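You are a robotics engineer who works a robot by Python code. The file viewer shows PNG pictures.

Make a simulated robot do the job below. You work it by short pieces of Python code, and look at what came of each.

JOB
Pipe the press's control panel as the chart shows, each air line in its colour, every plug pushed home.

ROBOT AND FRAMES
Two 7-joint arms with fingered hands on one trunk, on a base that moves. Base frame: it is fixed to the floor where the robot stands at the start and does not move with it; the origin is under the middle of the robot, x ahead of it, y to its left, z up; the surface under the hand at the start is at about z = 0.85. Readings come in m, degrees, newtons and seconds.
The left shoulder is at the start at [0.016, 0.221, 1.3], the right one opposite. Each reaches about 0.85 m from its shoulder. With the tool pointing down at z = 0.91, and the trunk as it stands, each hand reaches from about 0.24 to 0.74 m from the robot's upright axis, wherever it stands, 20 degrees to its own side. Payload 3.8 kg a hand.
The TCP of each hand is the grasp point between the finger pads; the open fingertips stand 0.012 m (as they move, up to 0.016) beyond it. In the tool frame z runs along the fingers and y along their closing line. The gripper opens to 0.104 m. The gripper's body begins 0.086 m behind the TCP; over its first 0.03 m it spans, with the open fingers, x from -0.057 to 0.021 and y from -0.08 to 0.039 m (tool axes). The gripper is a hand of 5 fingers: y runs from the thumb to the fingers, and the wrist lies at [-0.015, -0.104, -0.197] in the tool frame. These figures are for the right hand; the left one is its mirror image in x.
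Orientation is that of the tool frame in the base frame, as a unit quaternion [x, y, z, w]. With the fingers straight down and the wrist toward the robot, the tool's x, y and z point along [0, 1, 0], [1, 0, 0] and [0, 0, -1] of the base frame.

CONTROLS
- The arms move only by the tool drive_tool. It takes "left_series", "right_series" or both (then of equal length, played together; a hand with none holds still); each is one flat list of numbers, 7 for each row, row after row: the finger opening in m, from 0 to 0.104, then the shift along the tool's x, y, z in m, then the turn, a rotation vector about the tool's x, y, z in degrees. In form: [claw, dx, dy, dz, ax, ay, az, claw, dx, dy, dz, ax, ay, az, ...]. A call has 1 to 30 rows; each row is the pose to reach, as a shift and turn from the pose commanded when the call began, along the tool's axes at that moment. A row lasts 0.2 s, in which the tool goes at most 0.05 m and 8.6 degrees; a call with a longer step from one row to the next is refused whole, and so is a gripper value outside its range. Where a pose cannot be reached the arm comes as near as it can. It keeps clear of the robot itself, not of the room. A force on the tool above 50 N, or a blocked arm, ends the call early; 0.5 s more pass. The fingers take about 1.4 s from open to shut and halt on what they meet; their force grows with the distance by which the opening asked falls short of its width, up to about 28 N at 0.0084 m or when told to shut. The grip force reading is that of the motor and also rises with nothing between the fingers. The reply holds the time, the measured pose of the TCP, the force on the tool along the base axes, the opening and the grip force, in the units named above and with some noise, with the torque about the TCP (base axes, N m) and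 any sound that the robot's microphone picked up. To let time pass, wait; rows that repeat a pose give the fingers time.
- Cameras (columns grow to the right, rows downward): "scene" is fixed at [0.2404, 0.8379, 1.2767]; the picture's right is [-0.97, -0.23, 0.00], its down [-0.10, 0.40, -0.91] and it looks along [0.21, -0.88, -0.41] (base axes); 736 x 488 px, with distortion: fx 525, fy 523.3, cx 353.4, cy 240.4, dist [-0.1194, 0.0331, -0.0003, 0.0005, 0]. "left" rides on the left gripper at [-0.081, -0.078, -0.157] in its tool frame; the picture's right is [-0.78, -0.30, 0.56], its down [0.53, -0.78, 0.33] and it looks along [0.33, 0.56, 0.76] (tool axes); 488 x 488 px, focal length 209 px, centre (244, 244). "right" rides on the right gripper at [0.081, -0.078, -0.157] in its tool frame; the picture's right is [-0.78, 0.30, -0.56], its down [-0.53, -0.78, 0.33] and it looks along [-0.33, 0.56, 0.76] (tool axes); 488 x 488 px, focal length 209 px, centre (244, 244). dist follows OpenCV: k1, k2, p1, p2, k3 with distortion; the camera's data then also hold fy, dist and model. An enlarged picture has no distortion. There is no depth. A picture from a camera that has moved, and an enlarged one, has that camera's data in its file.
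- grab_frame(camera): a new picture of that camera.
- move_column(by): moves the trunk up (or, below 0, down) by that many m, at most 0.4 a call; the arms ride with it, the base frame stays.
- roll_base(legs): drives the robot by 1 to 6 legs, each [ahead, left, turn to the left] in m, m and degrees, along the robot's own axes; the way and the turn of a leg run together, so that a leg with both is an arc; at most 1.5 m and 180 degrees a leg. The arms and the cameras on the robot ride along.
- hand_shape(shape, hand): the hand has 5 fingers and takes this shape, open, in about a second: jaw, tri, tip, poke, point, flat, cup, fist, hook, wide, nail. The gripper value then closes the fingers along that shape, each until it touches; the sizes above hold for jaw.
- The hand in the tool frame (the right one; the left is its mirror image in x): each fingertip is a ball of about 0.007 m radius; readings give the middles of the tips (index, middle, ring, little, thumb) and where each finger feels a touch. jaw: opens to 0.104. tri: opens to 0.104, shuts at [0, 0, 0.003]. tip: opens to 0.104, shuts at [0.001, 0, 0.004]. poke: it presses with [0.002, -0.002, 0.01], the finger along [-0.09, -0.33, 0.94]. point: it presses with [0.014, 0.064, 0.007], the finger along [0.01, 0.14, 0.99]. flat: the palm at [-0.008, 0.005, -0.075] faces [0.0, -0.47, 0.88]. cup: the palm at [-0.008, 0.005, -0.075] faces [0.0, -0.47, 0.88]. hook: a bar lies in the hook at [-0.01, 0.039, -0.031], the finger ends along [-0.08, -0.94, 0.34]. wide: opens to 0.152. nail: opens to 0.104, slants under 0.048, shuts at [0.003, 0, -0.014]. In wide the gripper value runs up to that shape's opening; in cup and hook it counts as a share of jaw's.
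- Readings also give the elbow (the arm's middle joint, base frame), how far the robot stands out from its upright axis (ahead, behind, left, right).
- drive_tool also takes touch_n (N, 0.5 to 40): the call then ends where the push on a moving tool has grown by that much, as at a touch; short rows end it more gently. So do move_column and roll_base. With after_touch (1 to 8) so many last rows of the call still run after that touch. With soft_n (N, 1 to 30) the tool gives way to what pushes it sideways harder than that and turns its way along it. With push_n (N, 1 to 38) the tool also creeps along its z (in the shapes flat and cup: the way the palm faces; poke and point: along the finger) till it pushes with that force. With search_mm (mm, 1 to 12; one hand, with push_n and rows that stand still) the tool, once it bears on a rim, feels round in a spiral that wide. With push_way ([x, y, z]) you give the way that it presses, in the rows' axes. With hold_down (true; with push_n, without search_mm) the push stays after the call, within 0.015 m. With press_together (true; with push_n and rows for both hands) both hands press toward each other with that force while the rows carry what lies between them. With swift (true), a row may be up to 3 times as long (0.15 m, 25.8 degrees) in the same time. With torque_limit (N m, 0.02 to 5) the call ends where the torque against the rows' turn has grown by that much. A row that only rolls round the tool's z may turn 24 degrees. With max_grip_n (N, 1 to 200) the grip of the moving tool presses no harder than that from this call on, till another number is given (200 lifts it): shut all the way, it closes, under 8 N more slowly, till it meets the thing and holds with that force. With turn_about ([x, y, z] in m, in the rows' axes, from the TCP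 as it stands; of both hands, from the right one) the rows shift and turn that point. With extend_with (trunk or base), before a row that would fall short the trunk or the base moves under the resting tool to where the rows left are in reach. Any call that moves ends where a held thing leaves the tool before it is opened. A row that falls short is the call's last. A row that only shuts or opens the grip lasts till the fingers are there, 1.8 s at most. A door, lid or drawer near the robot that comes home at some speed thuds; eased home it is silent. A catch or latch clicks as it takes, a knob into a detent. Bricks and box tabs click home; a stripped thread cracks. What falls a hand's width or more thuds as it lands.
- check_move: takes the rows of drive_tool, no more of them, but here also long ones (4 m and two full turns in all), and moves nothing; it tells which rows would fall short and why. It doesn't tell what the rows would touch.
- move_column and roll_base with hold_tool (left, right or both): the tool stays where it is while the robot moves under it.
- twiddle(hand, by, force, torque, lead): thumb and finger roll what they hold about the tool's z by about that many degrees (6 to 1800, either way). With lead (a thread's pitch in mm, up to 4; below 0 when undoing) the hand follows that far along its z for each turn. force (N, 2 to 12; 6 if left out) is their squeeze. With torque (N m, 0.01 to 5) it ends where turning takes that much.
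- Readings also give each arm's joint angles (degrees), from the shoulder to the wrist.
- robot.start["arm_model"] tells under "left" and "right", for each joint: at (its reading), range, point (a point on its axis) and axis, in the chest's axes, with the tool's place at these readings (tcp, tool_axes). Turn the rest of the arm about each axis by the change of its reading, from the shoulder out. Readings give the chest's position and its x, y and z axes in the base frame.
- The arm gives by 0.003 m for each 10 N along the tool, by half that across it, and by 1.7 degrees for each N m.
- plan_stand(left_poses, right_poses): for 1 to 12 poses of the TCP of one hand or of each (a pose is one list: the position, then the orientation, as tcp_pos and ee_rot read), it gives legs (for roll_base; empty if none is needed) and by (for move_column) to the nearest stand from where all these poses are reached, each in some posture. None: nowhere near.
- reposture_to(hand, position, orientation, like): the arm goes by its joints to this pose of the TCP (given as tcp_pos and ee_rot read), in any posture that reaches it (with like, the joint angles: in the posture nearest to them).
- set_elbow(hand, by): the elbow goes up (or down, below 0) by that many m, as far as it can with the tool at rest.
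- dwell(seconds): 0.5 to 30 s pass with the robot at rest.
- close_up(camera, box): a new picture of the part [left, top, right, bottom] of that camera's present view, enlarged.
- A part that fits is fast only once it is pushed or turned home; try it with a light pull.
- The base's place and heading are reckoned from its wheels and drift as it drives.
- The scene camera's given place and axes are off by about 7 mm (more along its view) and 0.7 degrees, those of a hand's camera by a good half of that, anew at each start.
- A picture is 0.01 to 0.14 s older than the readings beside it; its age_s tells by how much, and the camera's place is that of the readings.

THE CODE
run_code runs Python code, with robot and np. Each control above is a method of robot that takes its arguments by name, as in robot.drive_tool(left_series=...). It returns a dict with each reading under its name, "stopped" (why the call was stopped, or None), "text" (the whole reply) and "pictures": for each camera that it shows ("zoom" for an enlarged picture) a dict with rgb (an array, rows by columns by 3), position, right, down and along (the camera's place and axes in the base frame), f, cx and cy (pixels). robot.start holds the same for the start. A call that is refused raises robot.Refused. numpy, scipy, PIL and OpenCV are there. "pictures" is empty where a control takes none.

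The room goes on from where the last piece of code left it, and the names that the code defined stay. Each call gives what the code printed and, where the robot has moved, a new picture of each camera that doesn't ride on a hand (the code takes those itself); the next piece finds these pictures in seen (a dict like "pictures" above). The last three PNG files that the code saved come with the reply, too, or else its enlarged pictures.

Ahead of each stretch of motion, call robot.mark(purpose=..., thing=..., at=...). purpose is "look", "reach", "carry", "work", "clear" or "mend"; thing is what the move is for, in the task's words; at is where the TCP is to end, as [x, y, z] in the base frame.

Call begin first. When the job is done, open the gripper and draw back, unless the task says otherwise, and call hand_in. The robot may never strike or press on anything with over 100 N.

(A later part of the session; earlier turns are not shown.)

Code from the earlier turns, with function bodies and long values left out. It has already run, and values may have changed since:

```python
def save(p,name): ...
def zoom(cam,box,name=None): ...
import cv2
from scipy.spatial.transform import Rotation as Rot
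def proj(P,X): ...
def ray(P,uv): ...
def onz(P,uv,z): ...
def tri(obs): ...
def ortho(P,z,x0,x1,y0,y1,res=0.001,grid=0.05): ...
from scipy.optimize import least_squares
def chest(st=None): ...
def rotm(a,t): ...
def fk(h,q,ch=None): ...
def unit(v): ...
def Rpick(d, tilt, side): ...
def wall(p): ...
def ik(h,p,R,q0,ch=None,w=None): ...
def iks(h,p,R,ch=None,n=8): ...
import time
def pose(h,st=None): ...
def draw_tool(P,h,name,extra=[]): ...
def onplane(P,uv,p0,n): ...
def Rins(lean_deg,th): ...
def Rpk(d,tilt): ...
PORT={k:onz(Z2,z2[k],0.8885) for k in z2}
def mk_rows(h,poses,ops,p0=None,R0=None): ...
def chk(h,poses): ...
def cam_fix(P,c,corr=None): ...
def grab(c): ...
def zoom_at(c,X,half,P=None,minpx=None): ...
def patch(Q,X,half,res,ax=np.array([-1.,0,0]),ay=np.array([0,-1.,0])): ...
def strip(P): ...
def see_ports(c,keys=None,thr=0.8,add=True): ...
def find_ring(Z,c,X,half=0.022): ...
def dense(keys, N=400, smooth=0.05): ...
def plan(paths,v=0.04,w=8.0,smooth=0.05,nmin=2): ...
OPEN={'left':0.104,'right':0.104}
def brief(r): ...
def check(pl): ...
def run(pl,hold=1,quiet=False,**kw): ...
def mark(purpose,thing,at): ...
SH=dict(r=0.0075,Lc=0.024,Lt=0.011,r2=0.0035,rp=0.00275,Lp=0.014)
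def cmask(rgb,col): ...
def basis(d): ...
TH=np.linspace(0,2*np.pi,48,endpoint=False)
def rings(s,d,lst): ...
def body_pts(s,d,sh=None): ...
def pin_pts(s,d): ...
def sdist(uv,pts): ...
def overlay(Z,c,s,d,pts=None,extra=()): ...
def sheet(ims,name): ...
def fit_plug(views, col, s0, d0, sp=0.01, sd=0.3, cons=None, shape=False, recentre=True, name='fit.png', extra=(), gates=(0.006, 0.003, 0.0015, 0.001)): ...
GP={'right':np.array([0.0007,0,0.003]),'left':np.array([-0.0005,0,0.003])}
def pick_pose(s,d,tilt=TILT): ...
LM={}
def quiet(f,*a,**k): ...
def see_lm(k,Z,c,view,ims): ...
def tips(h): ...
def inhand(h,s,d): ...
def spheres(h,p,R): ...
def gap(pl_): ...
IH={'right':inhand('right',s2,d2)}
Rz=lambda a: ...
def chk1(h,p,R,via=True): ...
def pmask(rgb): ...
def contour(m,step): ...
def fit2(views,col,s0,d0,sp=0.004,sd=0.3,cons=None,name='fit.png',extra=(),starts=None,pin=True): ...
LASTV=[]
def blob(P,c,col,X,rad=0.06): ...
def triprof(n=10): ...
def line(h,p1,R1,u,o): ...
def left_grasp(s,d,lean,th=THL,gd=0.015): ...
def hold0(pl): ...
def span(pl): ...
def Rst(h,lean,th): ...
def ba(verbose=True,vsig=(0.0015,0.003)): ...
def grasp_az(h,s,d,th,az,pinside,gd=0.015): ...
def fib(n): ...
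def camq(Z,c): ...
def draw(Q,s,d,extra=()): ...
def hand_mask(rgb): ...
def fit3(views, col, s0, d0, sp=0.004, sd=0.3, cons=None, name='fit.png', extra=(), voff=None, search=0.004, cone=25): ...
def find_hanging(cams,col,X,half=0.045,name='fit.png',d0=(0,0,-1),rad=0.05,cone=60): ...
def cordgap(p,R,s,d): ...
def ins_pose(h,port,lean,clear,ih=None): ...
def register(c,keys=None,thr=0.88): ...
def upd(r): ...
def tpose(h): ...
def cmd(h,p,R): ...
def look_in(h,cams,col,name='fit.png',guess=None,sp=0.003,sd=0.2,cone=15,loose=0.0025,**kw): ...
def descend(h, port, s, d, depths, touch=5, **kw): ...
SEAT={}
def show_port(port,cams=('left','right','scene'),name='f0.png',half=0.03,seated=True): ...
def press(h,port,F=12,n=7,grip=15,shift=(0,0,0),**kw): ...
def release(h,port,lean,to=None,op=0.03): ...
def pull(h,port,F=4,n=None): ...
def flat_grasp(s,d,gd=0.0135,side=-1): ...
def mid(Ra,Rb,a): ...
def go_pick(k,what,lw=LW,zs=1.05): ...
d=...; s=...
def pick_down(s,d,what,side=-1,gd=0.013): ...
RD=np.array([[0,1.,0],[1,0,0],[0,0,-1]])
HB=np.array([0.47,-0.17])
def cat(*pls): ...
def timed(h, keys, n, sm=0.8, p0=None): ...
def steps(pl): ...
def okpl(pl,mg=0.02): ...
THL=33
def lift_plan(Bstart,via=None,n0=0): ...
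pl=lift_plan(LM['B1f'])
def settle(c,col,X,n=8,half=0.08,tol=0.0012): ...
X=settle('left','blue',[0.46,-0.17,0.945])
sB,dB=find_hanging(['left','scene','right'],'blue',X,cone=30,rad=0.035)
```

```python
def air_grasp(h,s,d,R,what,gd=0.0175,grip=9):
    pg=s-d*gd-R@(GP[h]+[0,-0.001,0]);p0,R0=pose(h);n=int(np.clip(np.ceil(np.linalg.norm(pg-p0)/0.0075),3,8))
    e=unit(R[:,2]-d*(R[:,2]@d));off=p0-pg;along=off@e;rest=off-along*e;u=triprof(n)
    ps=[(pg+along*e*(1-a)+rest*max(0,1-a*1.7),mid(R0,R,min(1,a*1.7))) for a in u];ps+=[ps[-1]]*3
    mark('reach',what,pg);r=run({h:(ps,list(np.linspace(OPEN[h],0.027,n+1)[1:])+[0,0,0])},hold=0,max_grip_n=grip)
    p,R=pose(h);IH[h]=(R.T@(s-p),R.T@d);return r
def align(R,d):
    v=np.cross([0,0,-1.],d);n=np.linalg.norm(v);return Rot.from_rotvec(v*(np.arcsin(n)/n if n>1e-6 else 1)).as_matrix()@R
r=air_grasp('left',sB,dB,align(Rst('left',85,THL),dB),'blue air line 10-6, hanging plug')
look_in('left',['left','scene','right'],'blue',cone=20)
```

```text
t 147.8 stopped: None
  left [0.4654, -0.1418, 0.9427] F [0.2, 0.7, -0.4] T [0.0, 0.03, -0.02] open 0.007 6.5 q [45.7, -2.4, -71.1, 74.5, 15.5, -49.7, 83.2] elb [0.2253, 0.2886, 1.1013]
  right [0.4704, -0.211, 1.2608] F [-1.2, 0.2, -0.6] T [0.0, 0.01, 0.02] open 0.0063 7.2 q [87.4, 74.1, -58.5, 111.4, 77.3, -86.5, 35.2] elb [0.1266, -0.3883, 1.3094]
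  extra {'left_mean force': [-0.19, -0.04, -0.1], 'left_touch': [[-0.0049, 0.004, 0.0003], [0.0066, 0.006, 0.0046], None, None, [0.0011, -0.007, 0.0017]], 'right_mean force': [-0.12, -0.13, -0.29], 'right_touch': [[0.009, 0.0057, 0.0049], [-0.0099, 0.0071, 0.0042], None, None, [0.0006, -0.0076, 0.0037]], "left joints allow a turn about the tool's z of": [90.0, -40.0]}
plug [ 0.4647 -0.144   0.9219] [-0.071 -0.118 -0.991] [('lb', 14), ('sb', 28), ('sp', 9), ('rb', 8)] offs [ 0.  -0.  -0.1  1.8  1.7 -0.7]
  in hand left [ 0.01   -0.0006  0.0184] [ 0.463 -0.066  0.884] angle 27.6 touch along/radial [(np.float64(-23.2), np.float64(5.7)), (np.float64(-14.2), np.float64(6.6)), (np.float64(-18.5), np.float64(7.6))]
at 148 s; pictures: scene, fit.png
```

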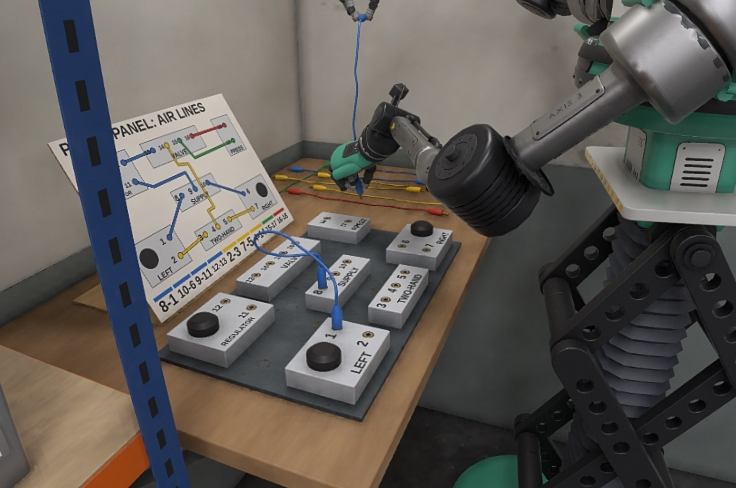

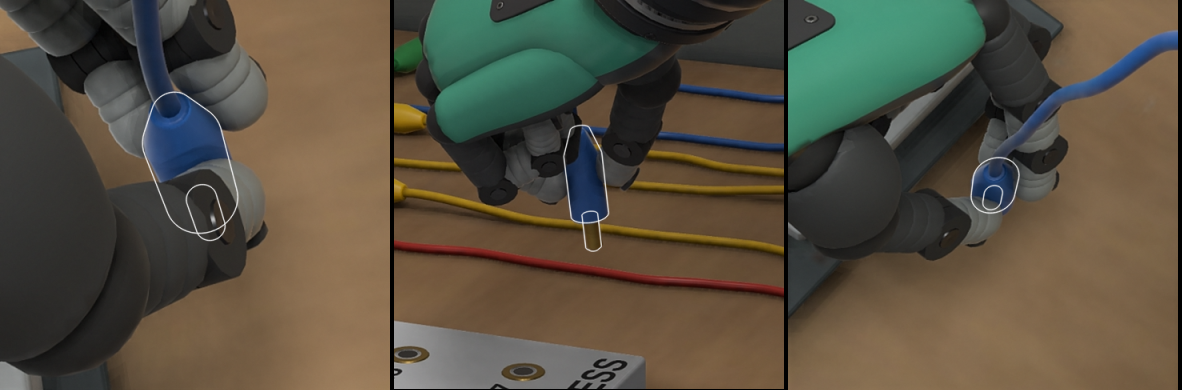

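```python
def swap_plan(top,low,pitch=90,n=16):
    r0,l0=pose('right'),pose('left');RRf=Rst('right',-90,pitch);pf=np.array(low)-RRf@GP['right'];top=np.array(top);RL=Rst('left',85,25)
    c=(top+low)/2
    R_=timed('right',[(1,r0[0]+[0,-0.002,-0.008],r0[1],0),(n*0.42,np.array([c[0],min(c[1]-0.125,r0[0][1]-0.02),1.15]),mid(r0[1],RRf,0.45),0),(n*0.75,pf+[0,-0.05,0.025],mid(r0[1],RRf,0.9),0),(n-1,pf+[0,-0.002,0],RRf,0),(n,pf,RRf,0)],n,sm=1.0)
    L_=timed('left',[(1,l0[0]+[0,0.004,0.008],l0[1],0),(n*0.42,np.array([c[0],c[1]+0.105,1.08]),RL,0),(n*0.72,np.array([top[0],c[1]+0.09,top[2]-0.06]),RL,0),(n-1,top+[0,0.004,-0.002],RL,0),(n,top,RL,0)],n,sm=1.0)
    return hold0({'right':R_,'left':L_})
pl=swap_plan([0.46,-0.105,1.27],np.array([0.465,-0.145,1.005]));print(span(pl))
if okpl(pl):
    mark('carry','blue air line 10-6 (hang it from the left hand)',pl['right'][0][-1][0]);run(pl,hold=1)
    sheet([grab('left')['rgb'],grab('right')['rgb']],'hands.png')
```

```text
[0.304 0.304 0.206]
gap (0.132, 1, 8, 10) steps {'right': (np.float64(0.024), np.float64(7.6)), 'left': (np.float64(0.03), np.float64(1.7))}
16 rows: every row is in reach
t 153.2 stopped: None
  left [0.462, -0.1029, 1.2687] F [0.2, -0.2, -0.4] T [0.0, 0.01, 0.02] open 0.0051 7.0 q [83.8, -3.9, -58.7, 84.9, 46.9, -88.9, 78.6] elb [0.3052, 0.2842, 1.2802]
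  right [0.4656, -0.1502, 1.0068] F [0.7, 0.0, -0.8] T [0.01, 0.0, 0.01] open 0.0066 8.1 q [2.4, 26.8, 10.9, 78.1, 118.1, -68.2, -5.2] elb [0.0483, -0.2524, 1.0446]
  extra {'left_touch': [[-0.0052, 0.0046, 0.0011], [0.0081, 0.0057, 0.0037], None, None, [0.0017, -0.0064, 0.0016]], 'right_touch': [[0.0092, 0.0044, 0.0045], [-0.0093, 0.0077, 0.0045], None, None, [0.0011, -0.0076, 0.0047]], "left joints allow a turn about the tool's z of": [120.0, -60.0], "right joints allow a turn about the tool's z of": [130.0, -60.0]}
at 153 s; pictures: scene, hands.png
```

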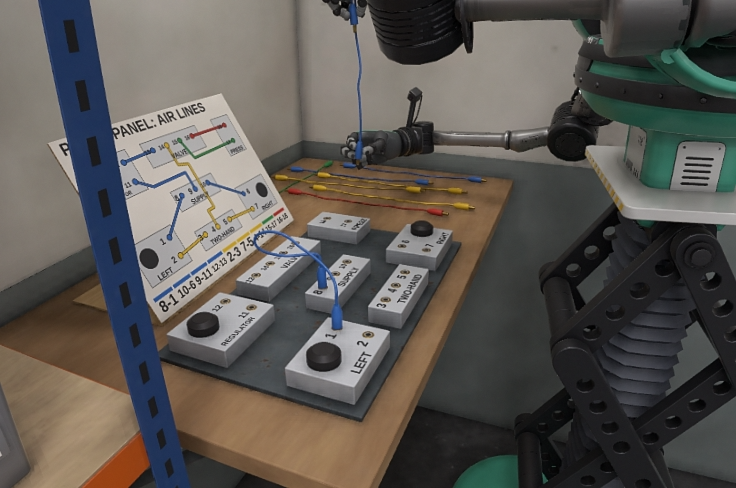

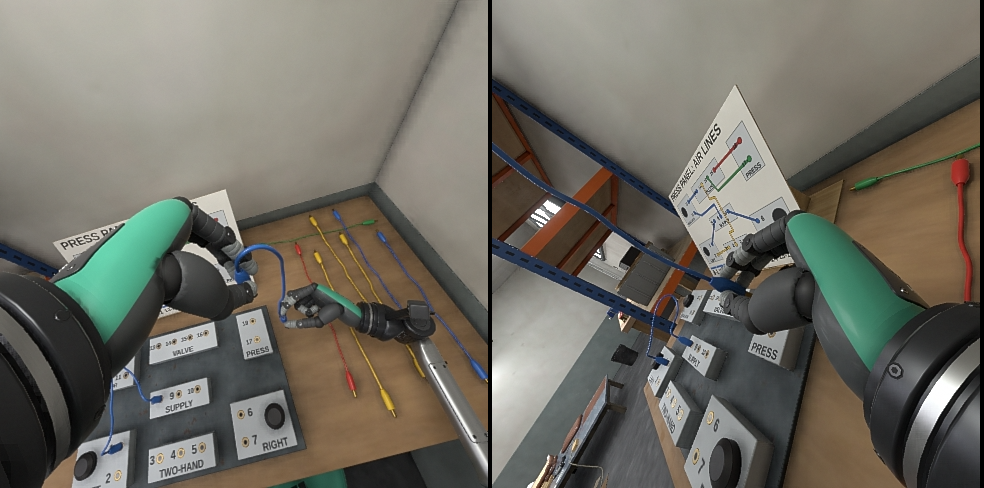

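```python
def regrip_turn(pitch=36,lean=-90,back=0.008):
    p,R=pose('right');c=p+R@GP['right'];Rn=Rst('right',lean,pitch);l=np.array([np.cos(np.radians(lean)),np.sin(np.radians(lean)),0])
    u=np.r_[0,0,np.clip(np.cumsum([0.05,0.1,0.135,0.14,0.14,0.14,0.135,0.1,0.06]),0,1)];ps=[]
    for a in u: Ra=mid(R,Rn,a);ps.append((c+l*back*a-Ra@GP['right'],Ra))
    pl={'right':(ps,[0.034]*len(ps))}
    if okpl(pl): mark('reach','hanging plug (steep grip)',ps[-1][0]);run(pl,hold=1);return c
c=regrip_turn()
X=settle('right','blue',c,half=0.05)
sA,dA=find_hanging(['right','scene','left'],'blue',c,cone=35,rad=0.035);inhand('right',sA-dA*0.0175,dA)
```

```text
gap (0.095, 10, 10, 8) steps {'right': (np.float64(0.001), np.float64(7.6))}
11 rows: every row is in reach
t 156.9 stopped: None
  left [0.4618, -0.1028, 1.2687] F [0.7, -0.5, -0.1] T [-0.03, 0.02, 0.0] open 0.0056 7.0 q [83.8, -3.9, -58.6, 84.9, 46.9, -88.9, 78.6] elb [0.3073, 0.2835, 1.2782]
  right [0.4651, -0.1592, 1.0117] F [-0.5, 0.4, -0.2] T [-0.01, 0.01, 0.01] open 0.0334 0.1 q [-0.8, 53.2, 0.2, 109.0, 75.5, -54.1, 22.1] elb [0.0388, -0.3482, 1.1253]
  extra {'left_touch': [[-0.0045, 0.0052, 0.001], [0.0074, 0.0066, 0.0042], None, None, [0.0012, -0.0063, 0.0029]], "right joints allow a turn about the tool's z of": [160.0, -170.0]}
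settle [[466.0, -146.0, 1007.0], [466.0, -146.0, 1007.0]]
plug [ 0.4691 -0.1423  0.9868] [-0.017  0.12  -0.993] [('rb', 23), ('rp', 0), ('sb', 82), ('sp', 19), ('lb', 22), ('lp', 0)] offs [-0.  -0.   1.   0.7  1.   1. ]
in hand right [0.0076 0.0043 0.0147] [-0.484 -0.019  0.875] angle -29.0
at 157 s; pictures: scene, fit.png
```

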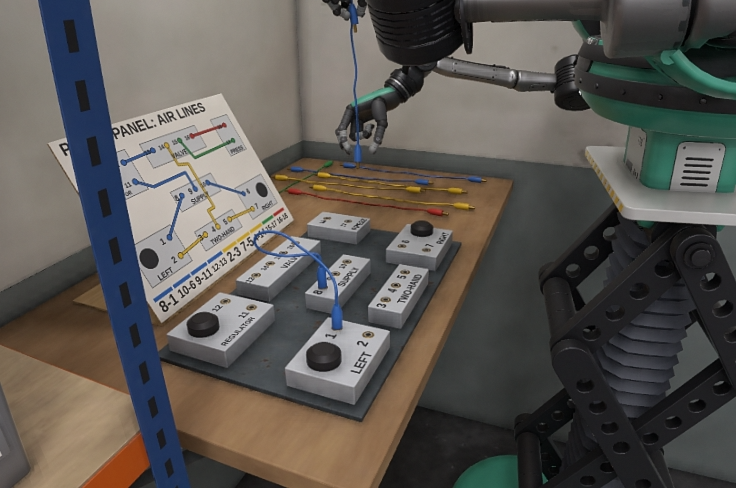

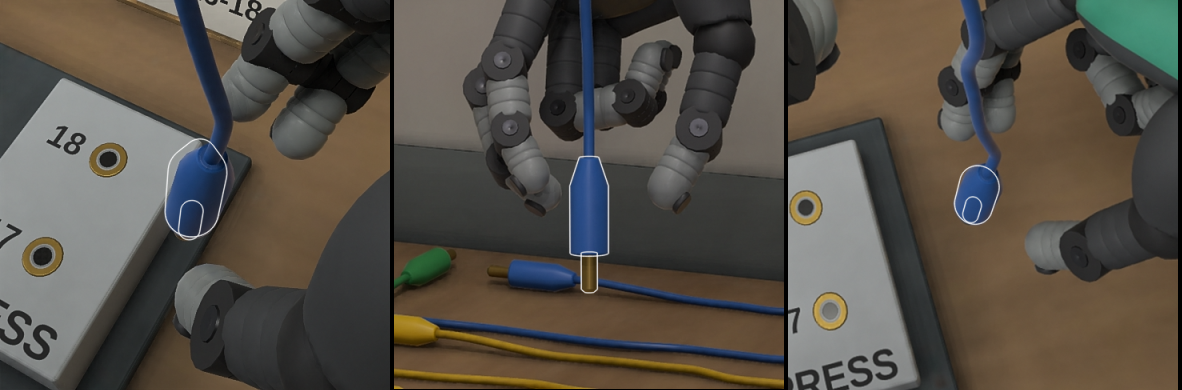

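```python
dA=unit([-0.017,0.15,-0.99])
r=air_grasp('right',sA,dA,align(Rst('right',-90,THL),dA),'blue air line 10-6, hanging plug')
look_in('right',['right','scene','left'],'blue',cone=20)
```

```text
t 159.4 stopped: None
  left [0.4619, -0.1029, 1.2686] F [-0.1, 1.1, 0.0] T [0.0, 0.0, -0.02] open 0.0065 6.4 q [83.8, -3.9, -58.6, 84.9, 46.9, -88.9, 78.6] elb [0.3073, 0.2835, 1.2782]
  right [0.4697, -0.1453, 1.0058] F [-0.2, 0.0, 0.8] T [0.01, -0.01, -0.01] open 0.0046 6.7 q [1.1, 50.3, -1.3, 105.8, 79.3, -54.0, 20.5] elb [0.0469, -0.3383, 1.1128]
  extra {'left_mean force': [-0.01, -0.07, -0.21], 'left_touch': [[-0.004, 0.0046, 0.0], [0.0066, 0.0056, 0.0042], None, None, [0.0011, -0.006, 0.0018]], 'right_mean force': [0.08, 0.07, 0.1], 'right_touch': [[0.0036, 0.0056, 0.0014], [-0.0068, 0.0072, 0.0048], None, None, [-0.0005, -0.0062, 0.0025]], "right joints allow a turn about the tool's z of": [170.0, -130.0]}
plug [ 0.4692 -0.1411  0.9871] [-0.116  0.32  -0.94 ] [('rb', 12), ('rp', 0), ('sb', 38), ('sp', 17), ('lb', 21), ('lp', 3)] offs [ 0.  -0.  -1.2  1.7 -1.5  0.4]
  in hand right [-0.0092 -0.0001  0.0168] [-0.38  -0.096  0.92 ] angle -22.5 touch along/radial [(np.float64(-19.6), np.float64(7.0)), (np.float64(-12.7), np.float64(6.5)), (np.float64(-15.9), np.float64(8.1))]
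at 159 s; pictures: scene, fit.png
```

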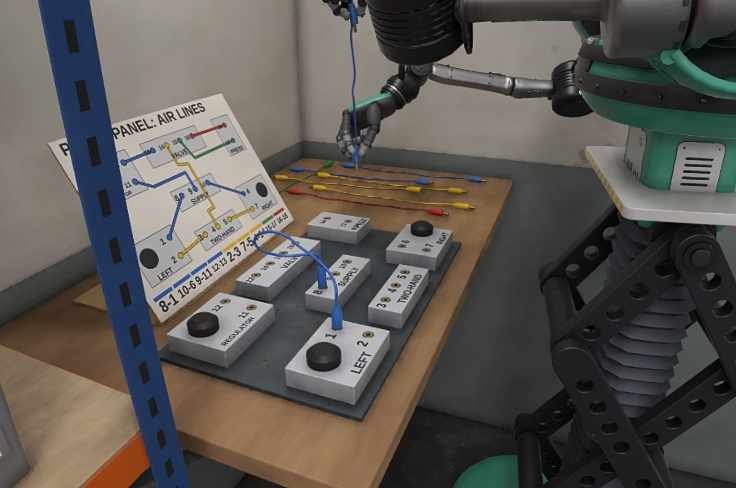

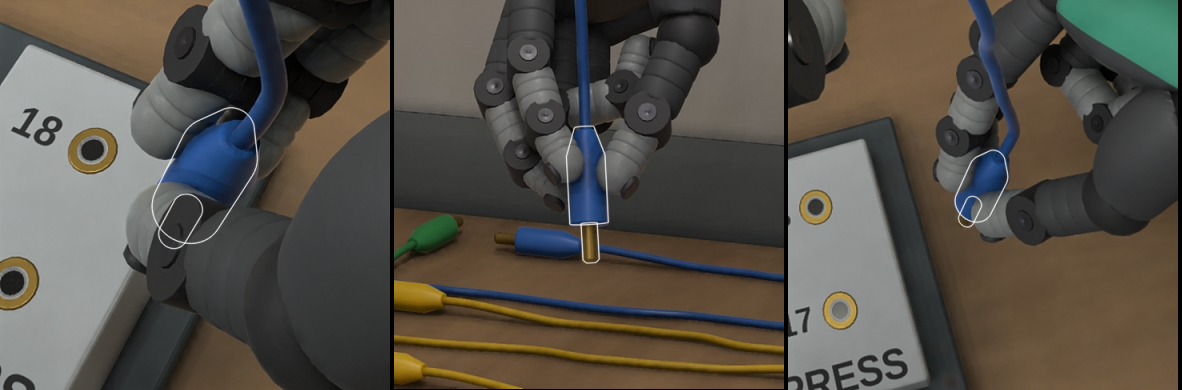

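```python
BIAS={'left':np.array([0,-0.0003,0]),'right':np.array([0.0005,-0.0025,0])}   # true minus read, over the panel
def to_ports(kL,leanL,kR,leanR,clear=0.013,zt=1.04,out=0.03):
    pR,RR=ins_pose('right',kR,leanR,clear);pL,RL=ins_pose('left',kL,leanL,clear);pR=pR-BIAS['right'];pL=pL-BIAS['left']
    r0,l0=pose('right'),pose('left');rm=r0[0]+(pR-r0[0])*0.3;rm[2]=max(r0[0][2],zt-0.01);lm=np.array([(l0[0][0]+pL[0])/2,rm[1]+0.16,1.215])
    pl=hold0(plan({'right':[(0.35,rm,mid(r0[1],RR,0.6),0),(0.72,np.r_[pR[:2]+[0,-0.01],zt],RR,0),(1,pR,RR,0)],
                   'left':[(0.35,lm,mid(l0[1],RL,0.6),0),(0.72,np.r_[pL[:2]+[0,out],zt+0.03],RL,0),(1,pL,RL,0)]},v=0.035,w=7,smooth=0.06))
    print('span',span(pl));return pl
def aim(h,port,col,name,cams=None,**kw):
    o='left' if h=='right' else 'right'
    s,d=look_in(h,cams or [h,o,'scene'],col,name=name,extra=[PORT[port]],**kw);print('  tip-port mm',((s+d*0.014-PORT[port])*1e3).round(1),'tilt %.1f'%np.degrees(np.arccos(-d[2])));return s,d
pl=to_ports(10,62,6,-72)
if okpl(pl):
    mark('carry','blue air line 10-6',pl['right'][0][-1][0]);run(pl,hold=2)
    sheet([grab('left')['rgb'],grab('right')['rgb']],'hands.png')
    register('left');register('right')
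    sL,dL=aim('left',10,'blue','f0.png');sR,dR_=aim('right',6,'blue','f1.png')
```

```text
span [0.261 0.261 0.11 ]
gap (0.071, 14, 10, 7) steps {'right': (np.float64(0.029), np.float64(3.1)), 'left': (np.float64(0.035), np.float64(2.8))}
15 rows: every row is in reach
t 162.9 stopped: None
  left [0.4306, 0.0934, 0.9348] F [0.4, 0.4, 0.1] T [-0.01, -0.02, 0.01] open 0.0044 9.4 q [36.3, 39.0, -59.7, 104.8, 53.6, -42.9, 32.5] elb [0.1661, 0.4912, 1.1117]
  right [0.3537, 0.0227, 0.9331] F [0.2, 0.5, 0.3] T [0.02, 0.02, 0.02] open 0.0043 8.8 q [-6.4, 45.2, -25.1, 129.1, 35.4, -49.2, 32.1] elb [0.0154, -0.3128, 1.0857]
  extra {'left_mean force': [0.16, -0.41, -0.5], 'left_touch': [[-0.004, 0.0031, 0.0014], [0.0084, 0.0074, 0.0034], None, None, [0.0023, -0.0058, 0.0034]], 'right_mean force': [-0.01, 0.19, -0.16], 'right_touch': [[0.003, 0.0034, 0.0015], [-0.0055, 0.0072, 0.0036], None, None, [-0.002, -0.0068, 0.0031]], "left joints allow a turn about the tool's z of": [170.0, -160.0], "right joints allow a turn about the tool's z of": [80.0, -210.0]}
left ports [3, 4, 5, 7, 9, 18] max err mm 0.10 tcp true-read mm [-0.4 -1.1 -0. ]
right ports [2, 3, 4, 5, 7, 9, 10, 15] max err mm 0.04 tcp true-read mm [ 0.6 -3.2 -1.2]
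plug [0.4328 0.0901 0.9113] [-0.091 -0.086 -0.992] [('lb', 21), ('lp', 0), ('rb', 34), ('rp', 8), ('sb', 53), ('sp', 7)] offs [ 0.  -0.   0.  -0.  -0.2  0.2]
  in hand left [0.0103 0.0019 0.0213] [ 0.351 -0.102  0.931] angle 20.6 touch along/radial [(np.float64(-23.7), np.float64(6.5)), (np.float64(-17.9), np.float64(5.9)), (np.float64(-18.7), np.float64(9.7))]
  tip-port mm [-1.6 -4.2 12.6] tilt 7.2
plug [0.3559 0.0234 0.9122] [ 0.008  0.233 -0.972] [('rb', 15), ('rp', 0), ('lb', 22), ('lp', 4), ('sb', 23), ('sp', 10)] offs [-0.  -0.  -0.3 -0.1  0.3  0.1]
  in hand right [-0.0046  0.001   0.0196] [-0.174 -0.009  0.985] angle -10.0 touch along/radial [(np.float64(-19.2), np.float64(4.9)), (np.float64(-15.7), np.float64(7.0)), (np.float64(-16.6), np.float64(8.0))]
  tip-port mm [ 1.9 11.5 13.8] tilt 13.5
at 163 s; pictures: scene, hands.png, f0.png, f1.png
```

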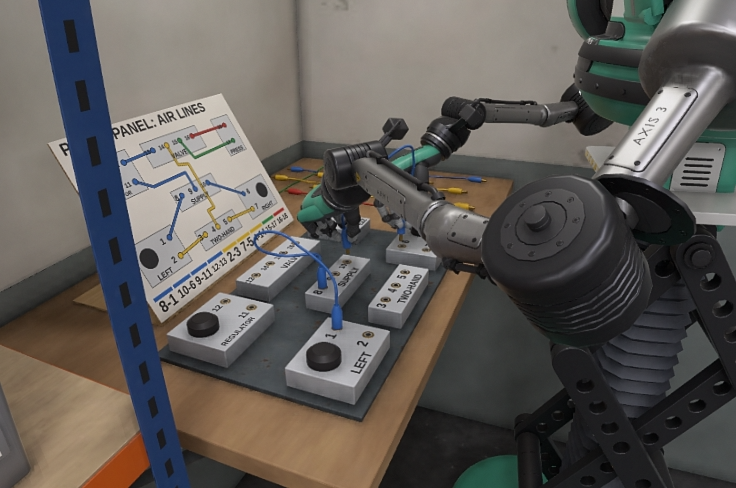

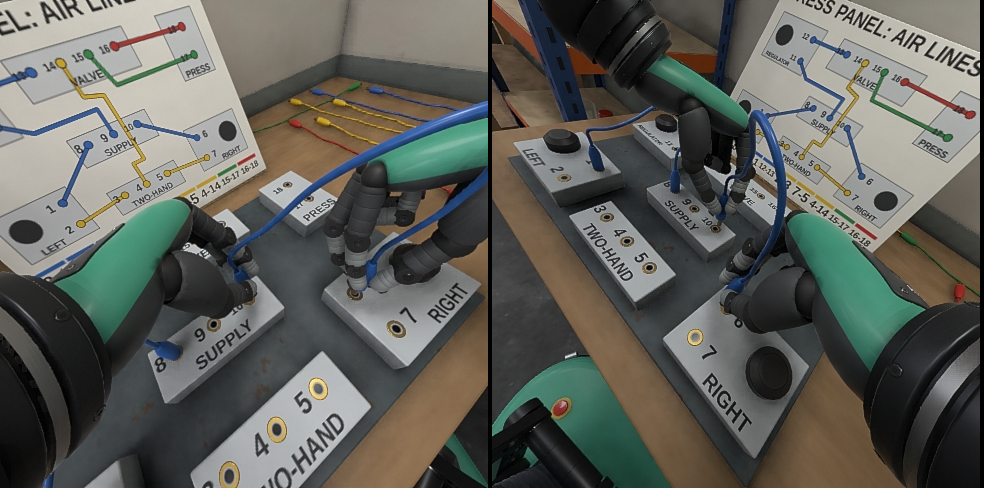

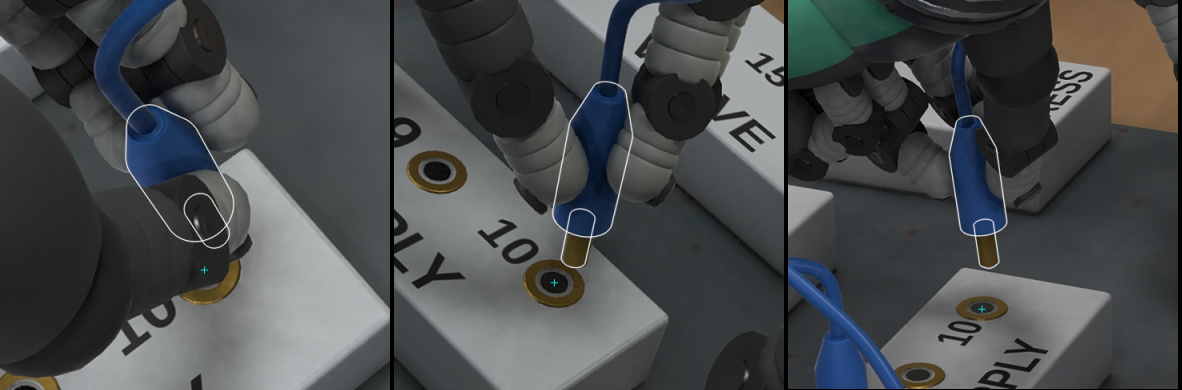

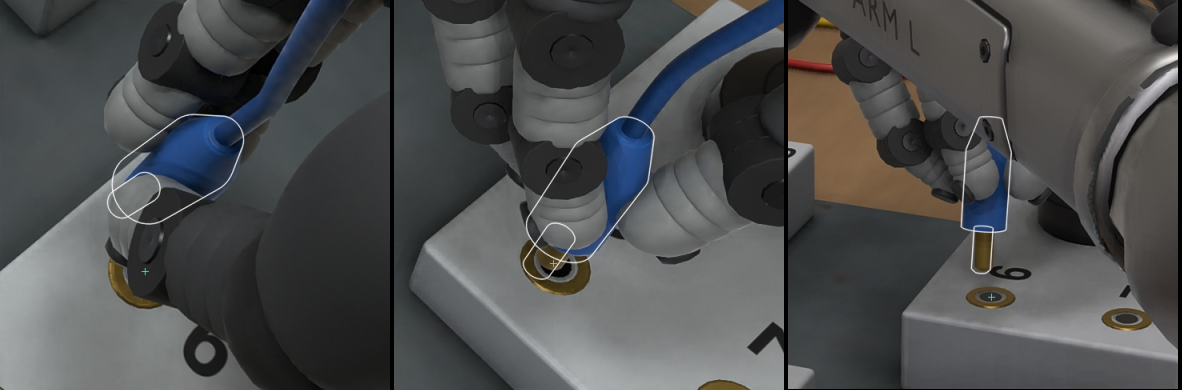

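```python
def hover(h,port,s,d,z=0.007,n=4):
    p,R=pose(h);pt,Rt=tpose(h);tip=s+d*SH['Lp'];v=np.cross(d,[0,0,-1.]);v=v*np.arcsin(np.linalg.norm(v))/max(1e-9,np.linalg.norm(v));ps=[]
    for a in triprof(n):
        dR=Rot.from_rotvec(v*a).as_matrix();ps.append((p+(PORT[port]+[0,0,z]-tip)*a+(dR-np.eye(3))@(pt-tip),dR@R))
    return ps,[0.0]*n
pl={'left':hover('left',10,sL,dL),'right':hover('right',6,sR,dR_,0.008)}
if okpl(pl):
    mark('carry','blue air line 10-6',pl['right'][0][-1][0]);run(pl,hold=2)
    register('left');register('right')
    sL,dL=aim('left',10,'blue','f0.png',cone=8,sd=0.1);sR,dR_=aim('right',6,'blue','f1.png',cone=12)
```

```text
gap (0.056, 3, 8, 8) steps {'left': (np.float64(0.002), np.float64(2.7)), 'right': (np.float64(0.002), np.float64(5.1))}
4 rows: every row is in reach
t 164.6 stopped: None
  left [0.4288, 0.0941, 0.9278] F [-0.5, 0.0, -0.3] T [0.01, 0.01, 0.01] open 0.004 8.8 q [35.0, 38.6, -60.5, 107.7, 42.4, -44.8, 36.4] elb [0.1636, 0.4894, 1.1019]
  right [0.3508, 0.0176, 0.9282] F [0.0, -0.8, -0.4] T [-0.01, 0.03, 0.01] open 0.0043 8.9 q [-0.3, 41.1, -31.3, 131.0, 22.5, -65.4, 34.3] elb [0.0348, -0.2951, 1.0706]
  extra {'left_mean force': [0.42, 0.19, -0.06], 'left_touch': [[-0.0039, 0.0038, 0.0011], [0.0078, 0.0067, 0.0035], None, None, [0.0019, -0.0063, 0.0032]], 'right_mean force': [0.01, -0.42, -0.34], 'right_touch': [[0.0031, 0.0043, 0.0023], [-0.0065, 0.0073, 0.0038], None, None, [-0.0014, -0.0058, 0.0032]], "left joints allow a turn about the tool's z of": [180.0, -100.0], "right joints allow a turn about the tool's z of": [80.0, -220.0]}
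left ports [3, 4, 5, 7, 17, 18] max err mm 0.06 tcp true-read mm [ 0.6  0.5 -1.2]
right ports [2, 3, 4, 5, 7, 9, 11, 15, 16] max err mm 0.05 tcp true-read mm [ 0.4 -1.2  0.6]
plug [0.4324 0.0922 0.9048] [ 0.004 -0.016 -1.   ] [('lb', 21), ('lp', 0), ('rb', 24), ('rp', 4), ('sb', 55), ('sp', 0)] offs [ 0.  -0.   0.1 -0.2  0.   0.1]
  in hand left [0.0072 0.0015 0.0209] [ 0.344 -0.089  0.935] angle 20.2 touch along/radial [(np.float64(-22.5), np.float64(3.6)), (np.float64(-16.5), np.float64(7.5)), (np.float64(-17.7), np.float64(9.5))]
  tip-port mm [-0.8 -1.1  6. ] tilt 1.0
plug [0.352  0.0182 0.9085] [-0.103  0.187 -0.977] [('rb', 9), ('rp', 5), ('lb', 9), ('lp', 3), ('sb', 31), ('sp', 8)] offs [-0.   0.   0.1 -0.  -0.4  0.1]
  in hand right [-0.0021  0.0011  0.0203] [ 0.036 -0.05   0.998] angle 2.1 touch along/radial [(np.float64(-17.9), np.float64(6.3)), (np.float64(-16.9), np.float64(6.6)), (np.float64(-16.7), np.float64(7.9))]
  tip-port mm [-3.5  5.7 10. ] tilt 12.3
at 165 s; pictures: scene, f0.png, f1.png
```

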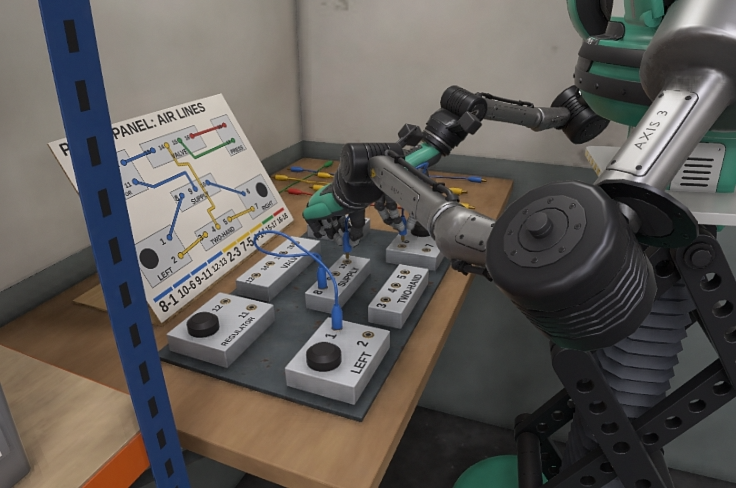

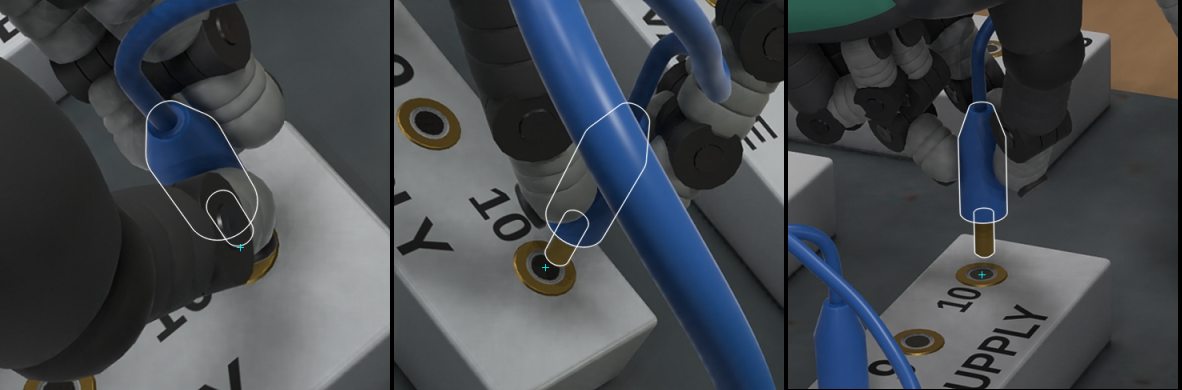

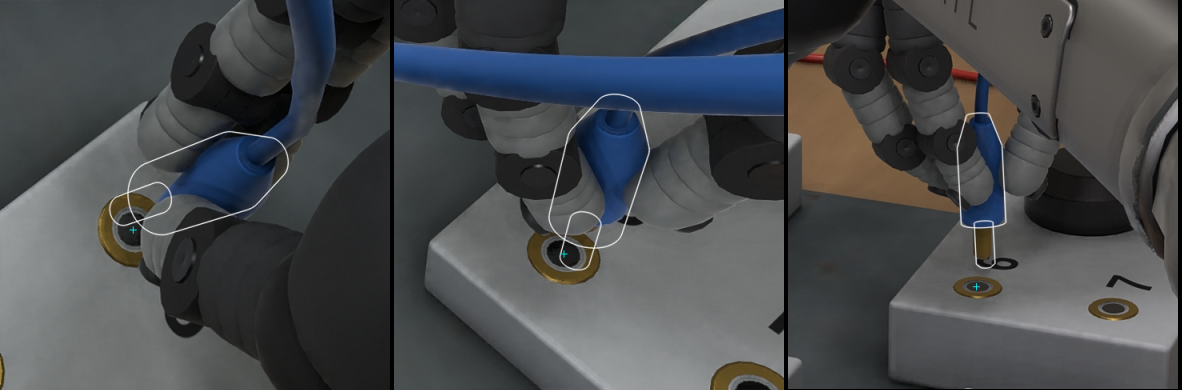

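```python
def plug_in(h,port,s,d,F=18,grip=14):
    z0=(s+d*0.014)[2]-PORT[port][2]
    r=descend(h,port,s,d,[max(0.003,z0*0.75),max(0.002,z0*0.45),0.001,-0.001,-0.0035,-0.006,-0.0085],touch=6,quiet=True)
    ab=pose(h)[0][2]-SEAT[h];print('   F',r[h+'_force'],'stop',bool(r['stopped']))
    if ab>0.0105: print('NOT IN');return False
    r=press(h,port,F=F,n=9,grip=grip,quiet=True);print('   F',r[h+'_force'],r.get('heard'),r.get(h+'_touch'),r[h+'_opening'])
    return 'snap' in str(r.get('heard'))
ok=plug_in('left',10,sL,dL)
if ok:
    r=pull('left',10)
    if r['left_force'][2]<-1.5: r=release('left',10,62)
register('left');register('right');show_port(10)
```

```text
above seat mm 8.8
   F [0.0, 1.3, 4.5] stop False
   above seat mm -2.8
   F [-1.6, 1.4, 17.0] snap [[-0.0054, 0.0037, -0.001], [0.0071, 0.0069, 0.0032], None, None, [0.0024, -0.0053, 0.002]] 0.0051
pull: F [-0.3, 0.7, -4.4] rose mm 3.4 stopped None None
left ports [3, 4, 5, 7, 14, 16, 17, 18] max err mm 0.14 tcp true-read mm [-0.5  0.4  0. ]
right ports [2, 3, 4, 5, 7, 11, 13, 15, 16] max err mm 0.11 tcp true-read mm [ 0.5 -1.3  0.3]
at 172 s; pictures: scene, f0.png
```

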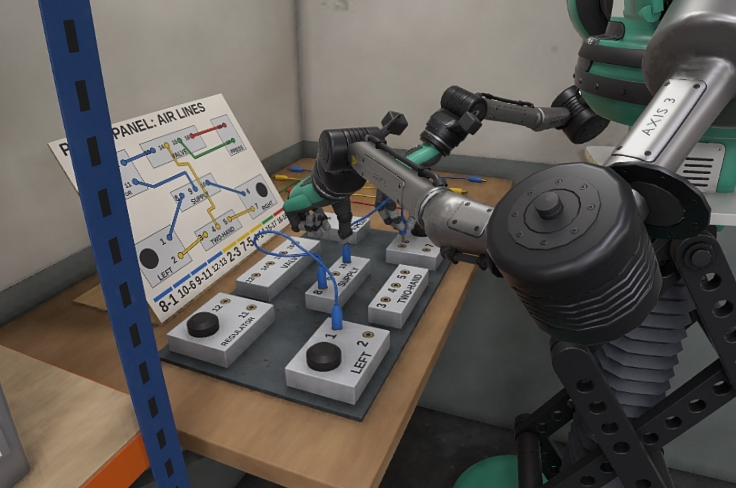

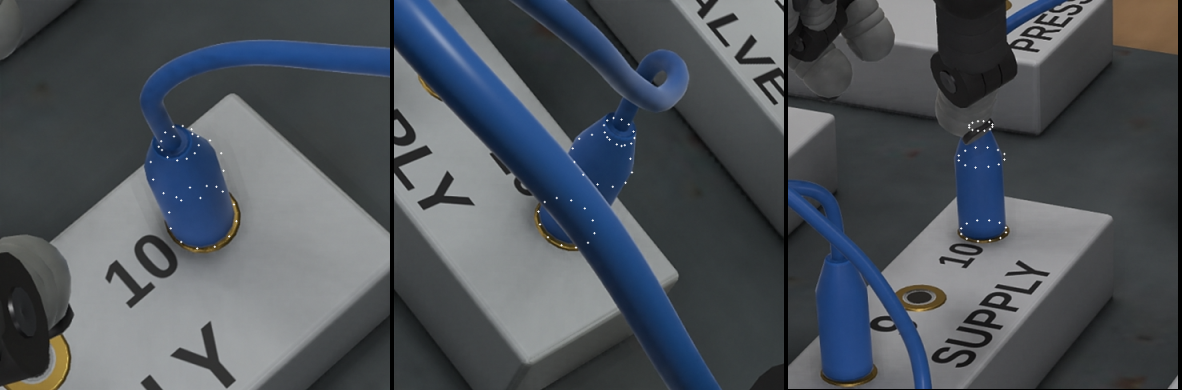

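```python
import re
def ringmask(Q):
    m=np.zeros(Q['rgb'].shape[:2],np.uint8)
    for k,X in PORT.items():
        if (X-Q['position'])@Q['along']<0.03: continue
        uv=proj(Q,X)
        if not(-100<uv[0]<m.shape[1]+100 and -100<uv[1]<m.shape[0]+100): continue
        C=np.c_[np.cos(TH),np.sin(TH),0*TH];t=np.zeros_like(m)
        cv2.fillPoly(t,[proj(Q,X+C*0.0087).astype(np.int32)],1);cv2.fillPoly(t,[proj(Q,X+C*0.0038).astype(np.int32)],0);m|=t
    return m
def fit3(views,col,s0,d0,sp=0.004,sd=0.3,cons=None,name='fit.png',extra=(),voff=None,search=0.004,cone=25):
    views=[v for v in views if v[0] is not None];s0=np.array(s0,float);d0=unit(d0);V=[];piv=0.014;C0=s0-d0*piv;nv=len(views)
    voff=[max(1e-5,(voff or {}).get(c,0.0003)) for Z,c in views]
    for Z,c in views:
        Q=camq(Z,c);ppm=Q['f']/((C0-Q['position'])@Q['along']);step=max(1,int(ppm*0.0005));mb=cmask(Z['rgb'],col);mp=pmask(Z['rgb']);rm=ringmask(Q)
        def off(pts): return pts[rm[pts[:,1].astype(int),pts[:,0].astype(int)]==0] if len(pts) else pts
        L=[('u',off(contour(mb|mp,step)))] if col=='yellow' else [('b',contour(mb,step)),('p',off(contour(mp,step)))]
        if col=='yellow': mb=mb*(1-rm)
        V.append((Q,ppm,step,L,mb,mp*(1-rm),hand_mask(Z['rgb'])|(rm>0)))
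    D=fib(2500 if cone>12 else 9000);D=D[D@d0>np.cos(np.radians(cone))];D=D[::max(1,len(D)//130)];D=np.r_[[d0],D];prep=[];res_=0.0006
    for Q,ppm,step,L,mb,mp,hm in V:
        k=ppm*res_;n=int((0.034+search)/res_);uv0=proj(Q,C0);M=np.array([[1/k,0,n-(uv0[0]-.5)/k],[0,1/k,n-(uv0[1]-.5)/k]])
        w=lambda a:cv2.warpAffine(cv2.GaussianBlur(a.astype(np.float32),(0,0),max(.5,k/2)),M,(2*n+1,2*n+1))
        u=(mb|mp) if col=='yellow' else mb;pp=u if col=='yellow' else mp
        kk=max(3,int(0.0055*ppm))|1;thick=cv2.morphologyEx(u,cv2.MORPH_OPEN,cv2.getStructuringElement(cv2.MORPH_ELLIPSE,(kk,kk)));thick=cv2.dilate(thick,np.ones((5,5)))&u
        prep.append((Q,k,uv0,w(np.where(thick>0,1,np.where(u>0,0.1,np.where(hm|(mp>0),-0.2,-1)))),w(np.where(pp>0,1,np.where(hm|(mb>0),-0.1,-0.6)))))
    best=None;m=int(0.034/res_)
    for d in D:
        s=C0+d*piv;Xb,Xp=body_pts(s,d),pin_pts(s,d);tot=-(np.arccos(min(1,d@d0))/sd)**2*8;sh=[]
        for Q,k,uv0,Ib,Ip in prep:
            Tb=np.zeros((2*m+1,2*m+1),np.uint8);Tp=Tb.copy()
            cv2.fillConvexPoly(Tb,cv2.convexHull(((proj(Q,Xb)-uv0)/k*8+m*8).astype(np.int32)),1,8,3);cv2.fillConvexPoly(Tp,cv2.convexHull(((proj(Q,Xp)-uv0)/k*8+m*8).astype(np.int32)),1,8,3);Tp[Tb>0]=0
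            S=cv2.matchTemplate(Ib,Tb.astype(np.float32),cv2.TM_CCORR)+2*cv2.matchTemplate(Ip,Tp.astype(np.float32),cv2.TM_CCORR)
            h=S.shape[0]//2;yy,xx=np.mgrid[-h:h+1,-h:h+1];S=S-(yy**2+xx**2)*(res_/sp)**2*8
            i,j=np.unravel_index(S.argmax(),S.shape);tot+=S[i,j];sh.append(uv0+np.array([j-h,i-h])*k)
        A=np.eye(3)/sp**2;b_=A@C0;Ms=[]
        for (Q,*_),uv,vo in zip(V,sh,voff):
            o,dd=ray(Q,uv);M=(np.eye(3)-np.outer(dd,dd))/(vo**2+0.0006**2);A=A+M;b_=b_+M@o;Ms.append((o,M))
        C1=np.linalg.solve(A,b_);tot-=3*min(30,sum((C1-o)@M@(C1-o) for o,M in Ms))
        if best is None or tot>best[0]: best=(tot,d,sh,C1)
    _,d1,sh,C1=best;a,b=basis(d1)
    x=np.r_[C1-C0,0,0,np.concatenate([(uv-proj(v[0],C1))/v[1]*(vo**2/(vo**2+0.0005**2)) for v,uv,vo in zip(V,sh,voff)])]
    def un(x):
        d=unit(d1+(a*x[3]+b*x[4])*40);return C0+x[:3]+d*piv,d
    def err(i,kind,pts,Xb,Xp,x):
        Q,ppm=V[i][:2];pts=pts-x[5+2*i:7+2*i]*ppm
        if len(pts)==0: return np.zeros(0)
        e=sdist(proj(Q,Xb),pts) if kind=='b' else sdist(proj(Q,Xp),pts) if kind=='p' else np.minimum(sdist(proj(Q,Xb),pts),sdist(proj(Q,Xp),pts))
        return (e+0.5)/ppm
    def select(x,gate):
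        s,d=un(x);Xb,Xp=body_pts(s,d),pin_pts(s,d);sel=[]
        for i,(Q,ppm,step,L,*_) in enumerate(V):
            cord=proj(Q,rings(s,d,[(-0.034,0.0028),(-0.047,0.006)]))
            for kind,pts in L:
                if len(pts): k=(np.abs(err(i,kind,pts,Xb,Xp,x))<gate)&(sdist(cord,pts-x[5+2*i:7+2*i]*ppm)>0);sel.append((i,kind,pts[k]))
        return sel
    def res(x,sel,sc):
        s,d=un(x);Xb,Xp=body_pts(s,d),pin_pts(s,d);r=[]
        for i,kind,pts in sel:
            e=err(i,kind,pts,Xb,Xp,x);u=(e/sc)**2
            r.append(np.sign(e)*np.sqrt(np.where(e>0,np.log1p(u/2)*2,u/(1+u)))*sc/0.00025*np.sqrt(V[i][2]*1000/V[i][1]/3))
        r+=[x[:3]/sp,(d-d0)/sd,x[5:]/np.repeat(voff,2)]
        if cons is not None: r.append(np.atleast_1d(cons(s,d)))
        return np.concatenate(r)
    for gate,sc in((0.0025,0.001),(0.0015,0.0005),(0.0009,0.0003)):
        sel=select(x,gate);x=least_squares(res,x,args=(sel,sc),x_scale=0.001,max_nfev=15).x
    s,d=un(x);Xb,Xp=body_pts(s,d),pin_pts(s,d)
    info=[(views[i][1][0]+kind,round((np.abs(err(i,kind,pts,Xb,Xp,x))<0.0004).sum()*V[i][2]/V[i][1]*1000)) for i,kind,pts in sel]
    ims=[]
    for i,v in enumerate(V):
        Q=dict(v[0]);Q['cx']=Q['cx']+x[5+2*i]*v[1];Q['cy']=Q['cy']+x[6+2*i]*v[1];ims.append(draw(Q,s,d,extra))
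    if name: sheet(ims,name)
    print('plug',s.round(4),d.round(3),info,'offs',(x[5:]*1e3).round(1));return s,d
b=unit([-0.2,-0.05,0.97]);IH['right']=(np.array([-0.001,0,0.004])+b*0.017,b)
sR,dR_=aim('right',6,'blue','f1.png',cone=15)
sheet([v[0]['rgb'][:,(v[0]['rgb'].shape[1]-488)//2:][:,:488] for v in LASTV],'a.png')
```

```text
plug [0.354  0.0104 0.9078] [-0.041 -0.148 -0.988] [('rb', 15), ('lb', 16), ('sb', 39), ('sp', 4)] offs [ 0.  -0.   0.2 -0.1  0.1  0.5]
  in hand right [-0.0088 -0.0003  0.0186] [-0.296 -0.1    0.95 ] angle -17.3 touch along/radial [(np.float64(-20.3), np.float64(7.1)), (np.float64(-15.0), np.float64(5.6)), (np.float64(-16.1), np.float64(7.5))]
  tip-port mm [-0.7 -6.9  9.2] tilt 8.8
at 172 s; pictures: f1.png, a.png
```

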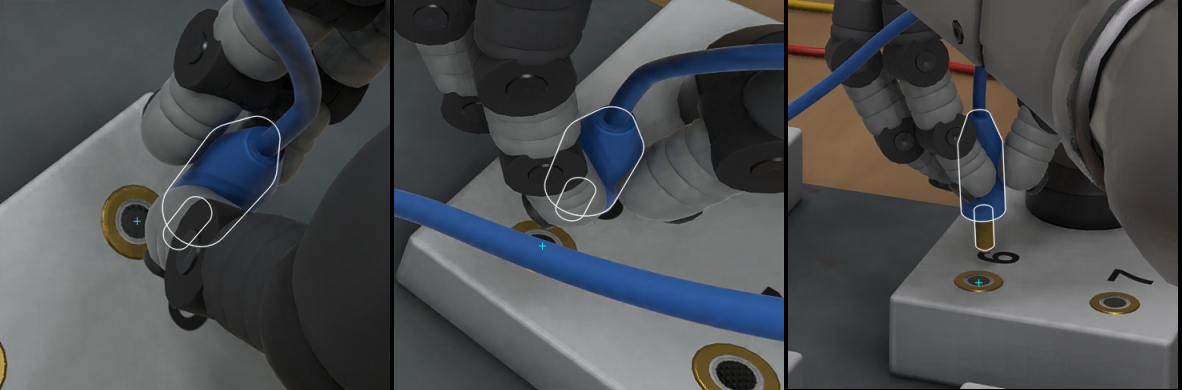

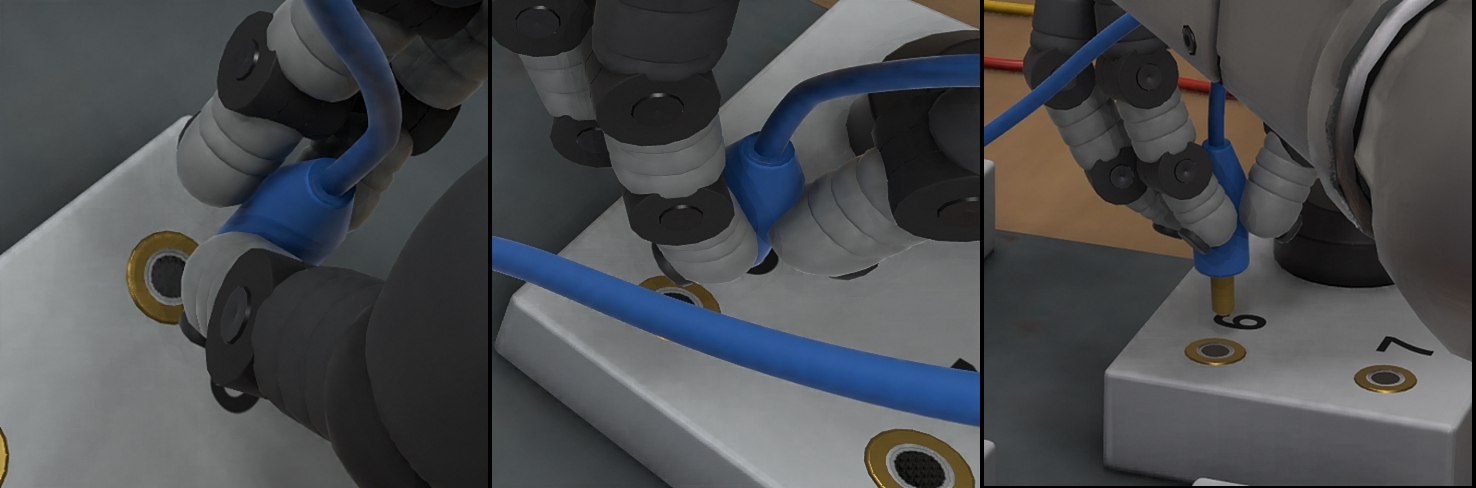

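```python
pl={'right':hover('right',6,sR,dR_,0.006)}
if okpl(pl):
    mark('carry','blue air line 10-6',pl['right'][0][-1][0]);run(pl,hold=2)
    register('left');register('right')
    sR,dR_=aim('right',6,'blue','f1.png',cone=10,sd=0.1)
```

```text
gap (0.097, 0, 8, 8) steps {'right': (np.float64(0.001), np.float64(3.3))}
4 rows: every row is in reach
t 173.3 stopped: None
  left [0.4457, 0.1267, 0.9491] F [-0.2, 0.4, 0.3] T [0.01, 0.03, 0.02] open 0.0304 0.0 q [37.7, 42.6, -58.3, 108.2, 49.9, -46.3, 31.8] elb [0.1661, 0.5059, 1.1252]
  right [0.3506, 0.019, 0.9255] F [0.4, -0.7, -0.1] T [-0.01, 0.0, 0.02] open 0.0053 9.4 q [-6.6, 44.4, -27.0, 130.2, 27.7, -51.8, 33.7] elb [0.0136, -0.3095, 1.0852]
  extra {'left_mean force': [0.1, -0.07, 0.02], 'right_mean force': [-0.33, 0.0, -0.08], 'right_touch': [[0.0027, 0.0029, 0.0005], [-0.0081, 0.0058, 0.004], None, None, [-0.0026, -0.0058, 0.0029]], "right joints allow a turn about the tool's z of": [90.0, -220.0]}
left ports [3, 4, 5, 7, 14, 16, 17, 18] max err mm 0.10 tcp true-read mm [-0.5  0.7  0.3]
right ports [2, 3, 4, 5, 7, 9, 14, 15, 16] max err mm 0.10 tcp true-read mm [ 0.1 -1.3  0.3]
plug [0.3538 0.015  0.904 ] [-0.018  0.022 -1.   ] [('rb', 11), ('lb', 10), ('lp', 3), ('sb', 43), ('sp', 10)] offs [ 0.  -0.   0.1 -0.1 -0.   0.4]
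  in hand right [-0.01   -0.0001  0.0198] [-0.272 -0.108  0.956] angle -15.9 touch along/radial [(np.float64(-22.3), np.float64(6.9)), (np.float64(-16.3), np.float64(4.8)), (np.float64(-17.6), np.float64(8.1))]
  tip-port mm [-0.5  0.1  5.2] tilt 1.6
at 173 s; pictures: scene, f1.png
```

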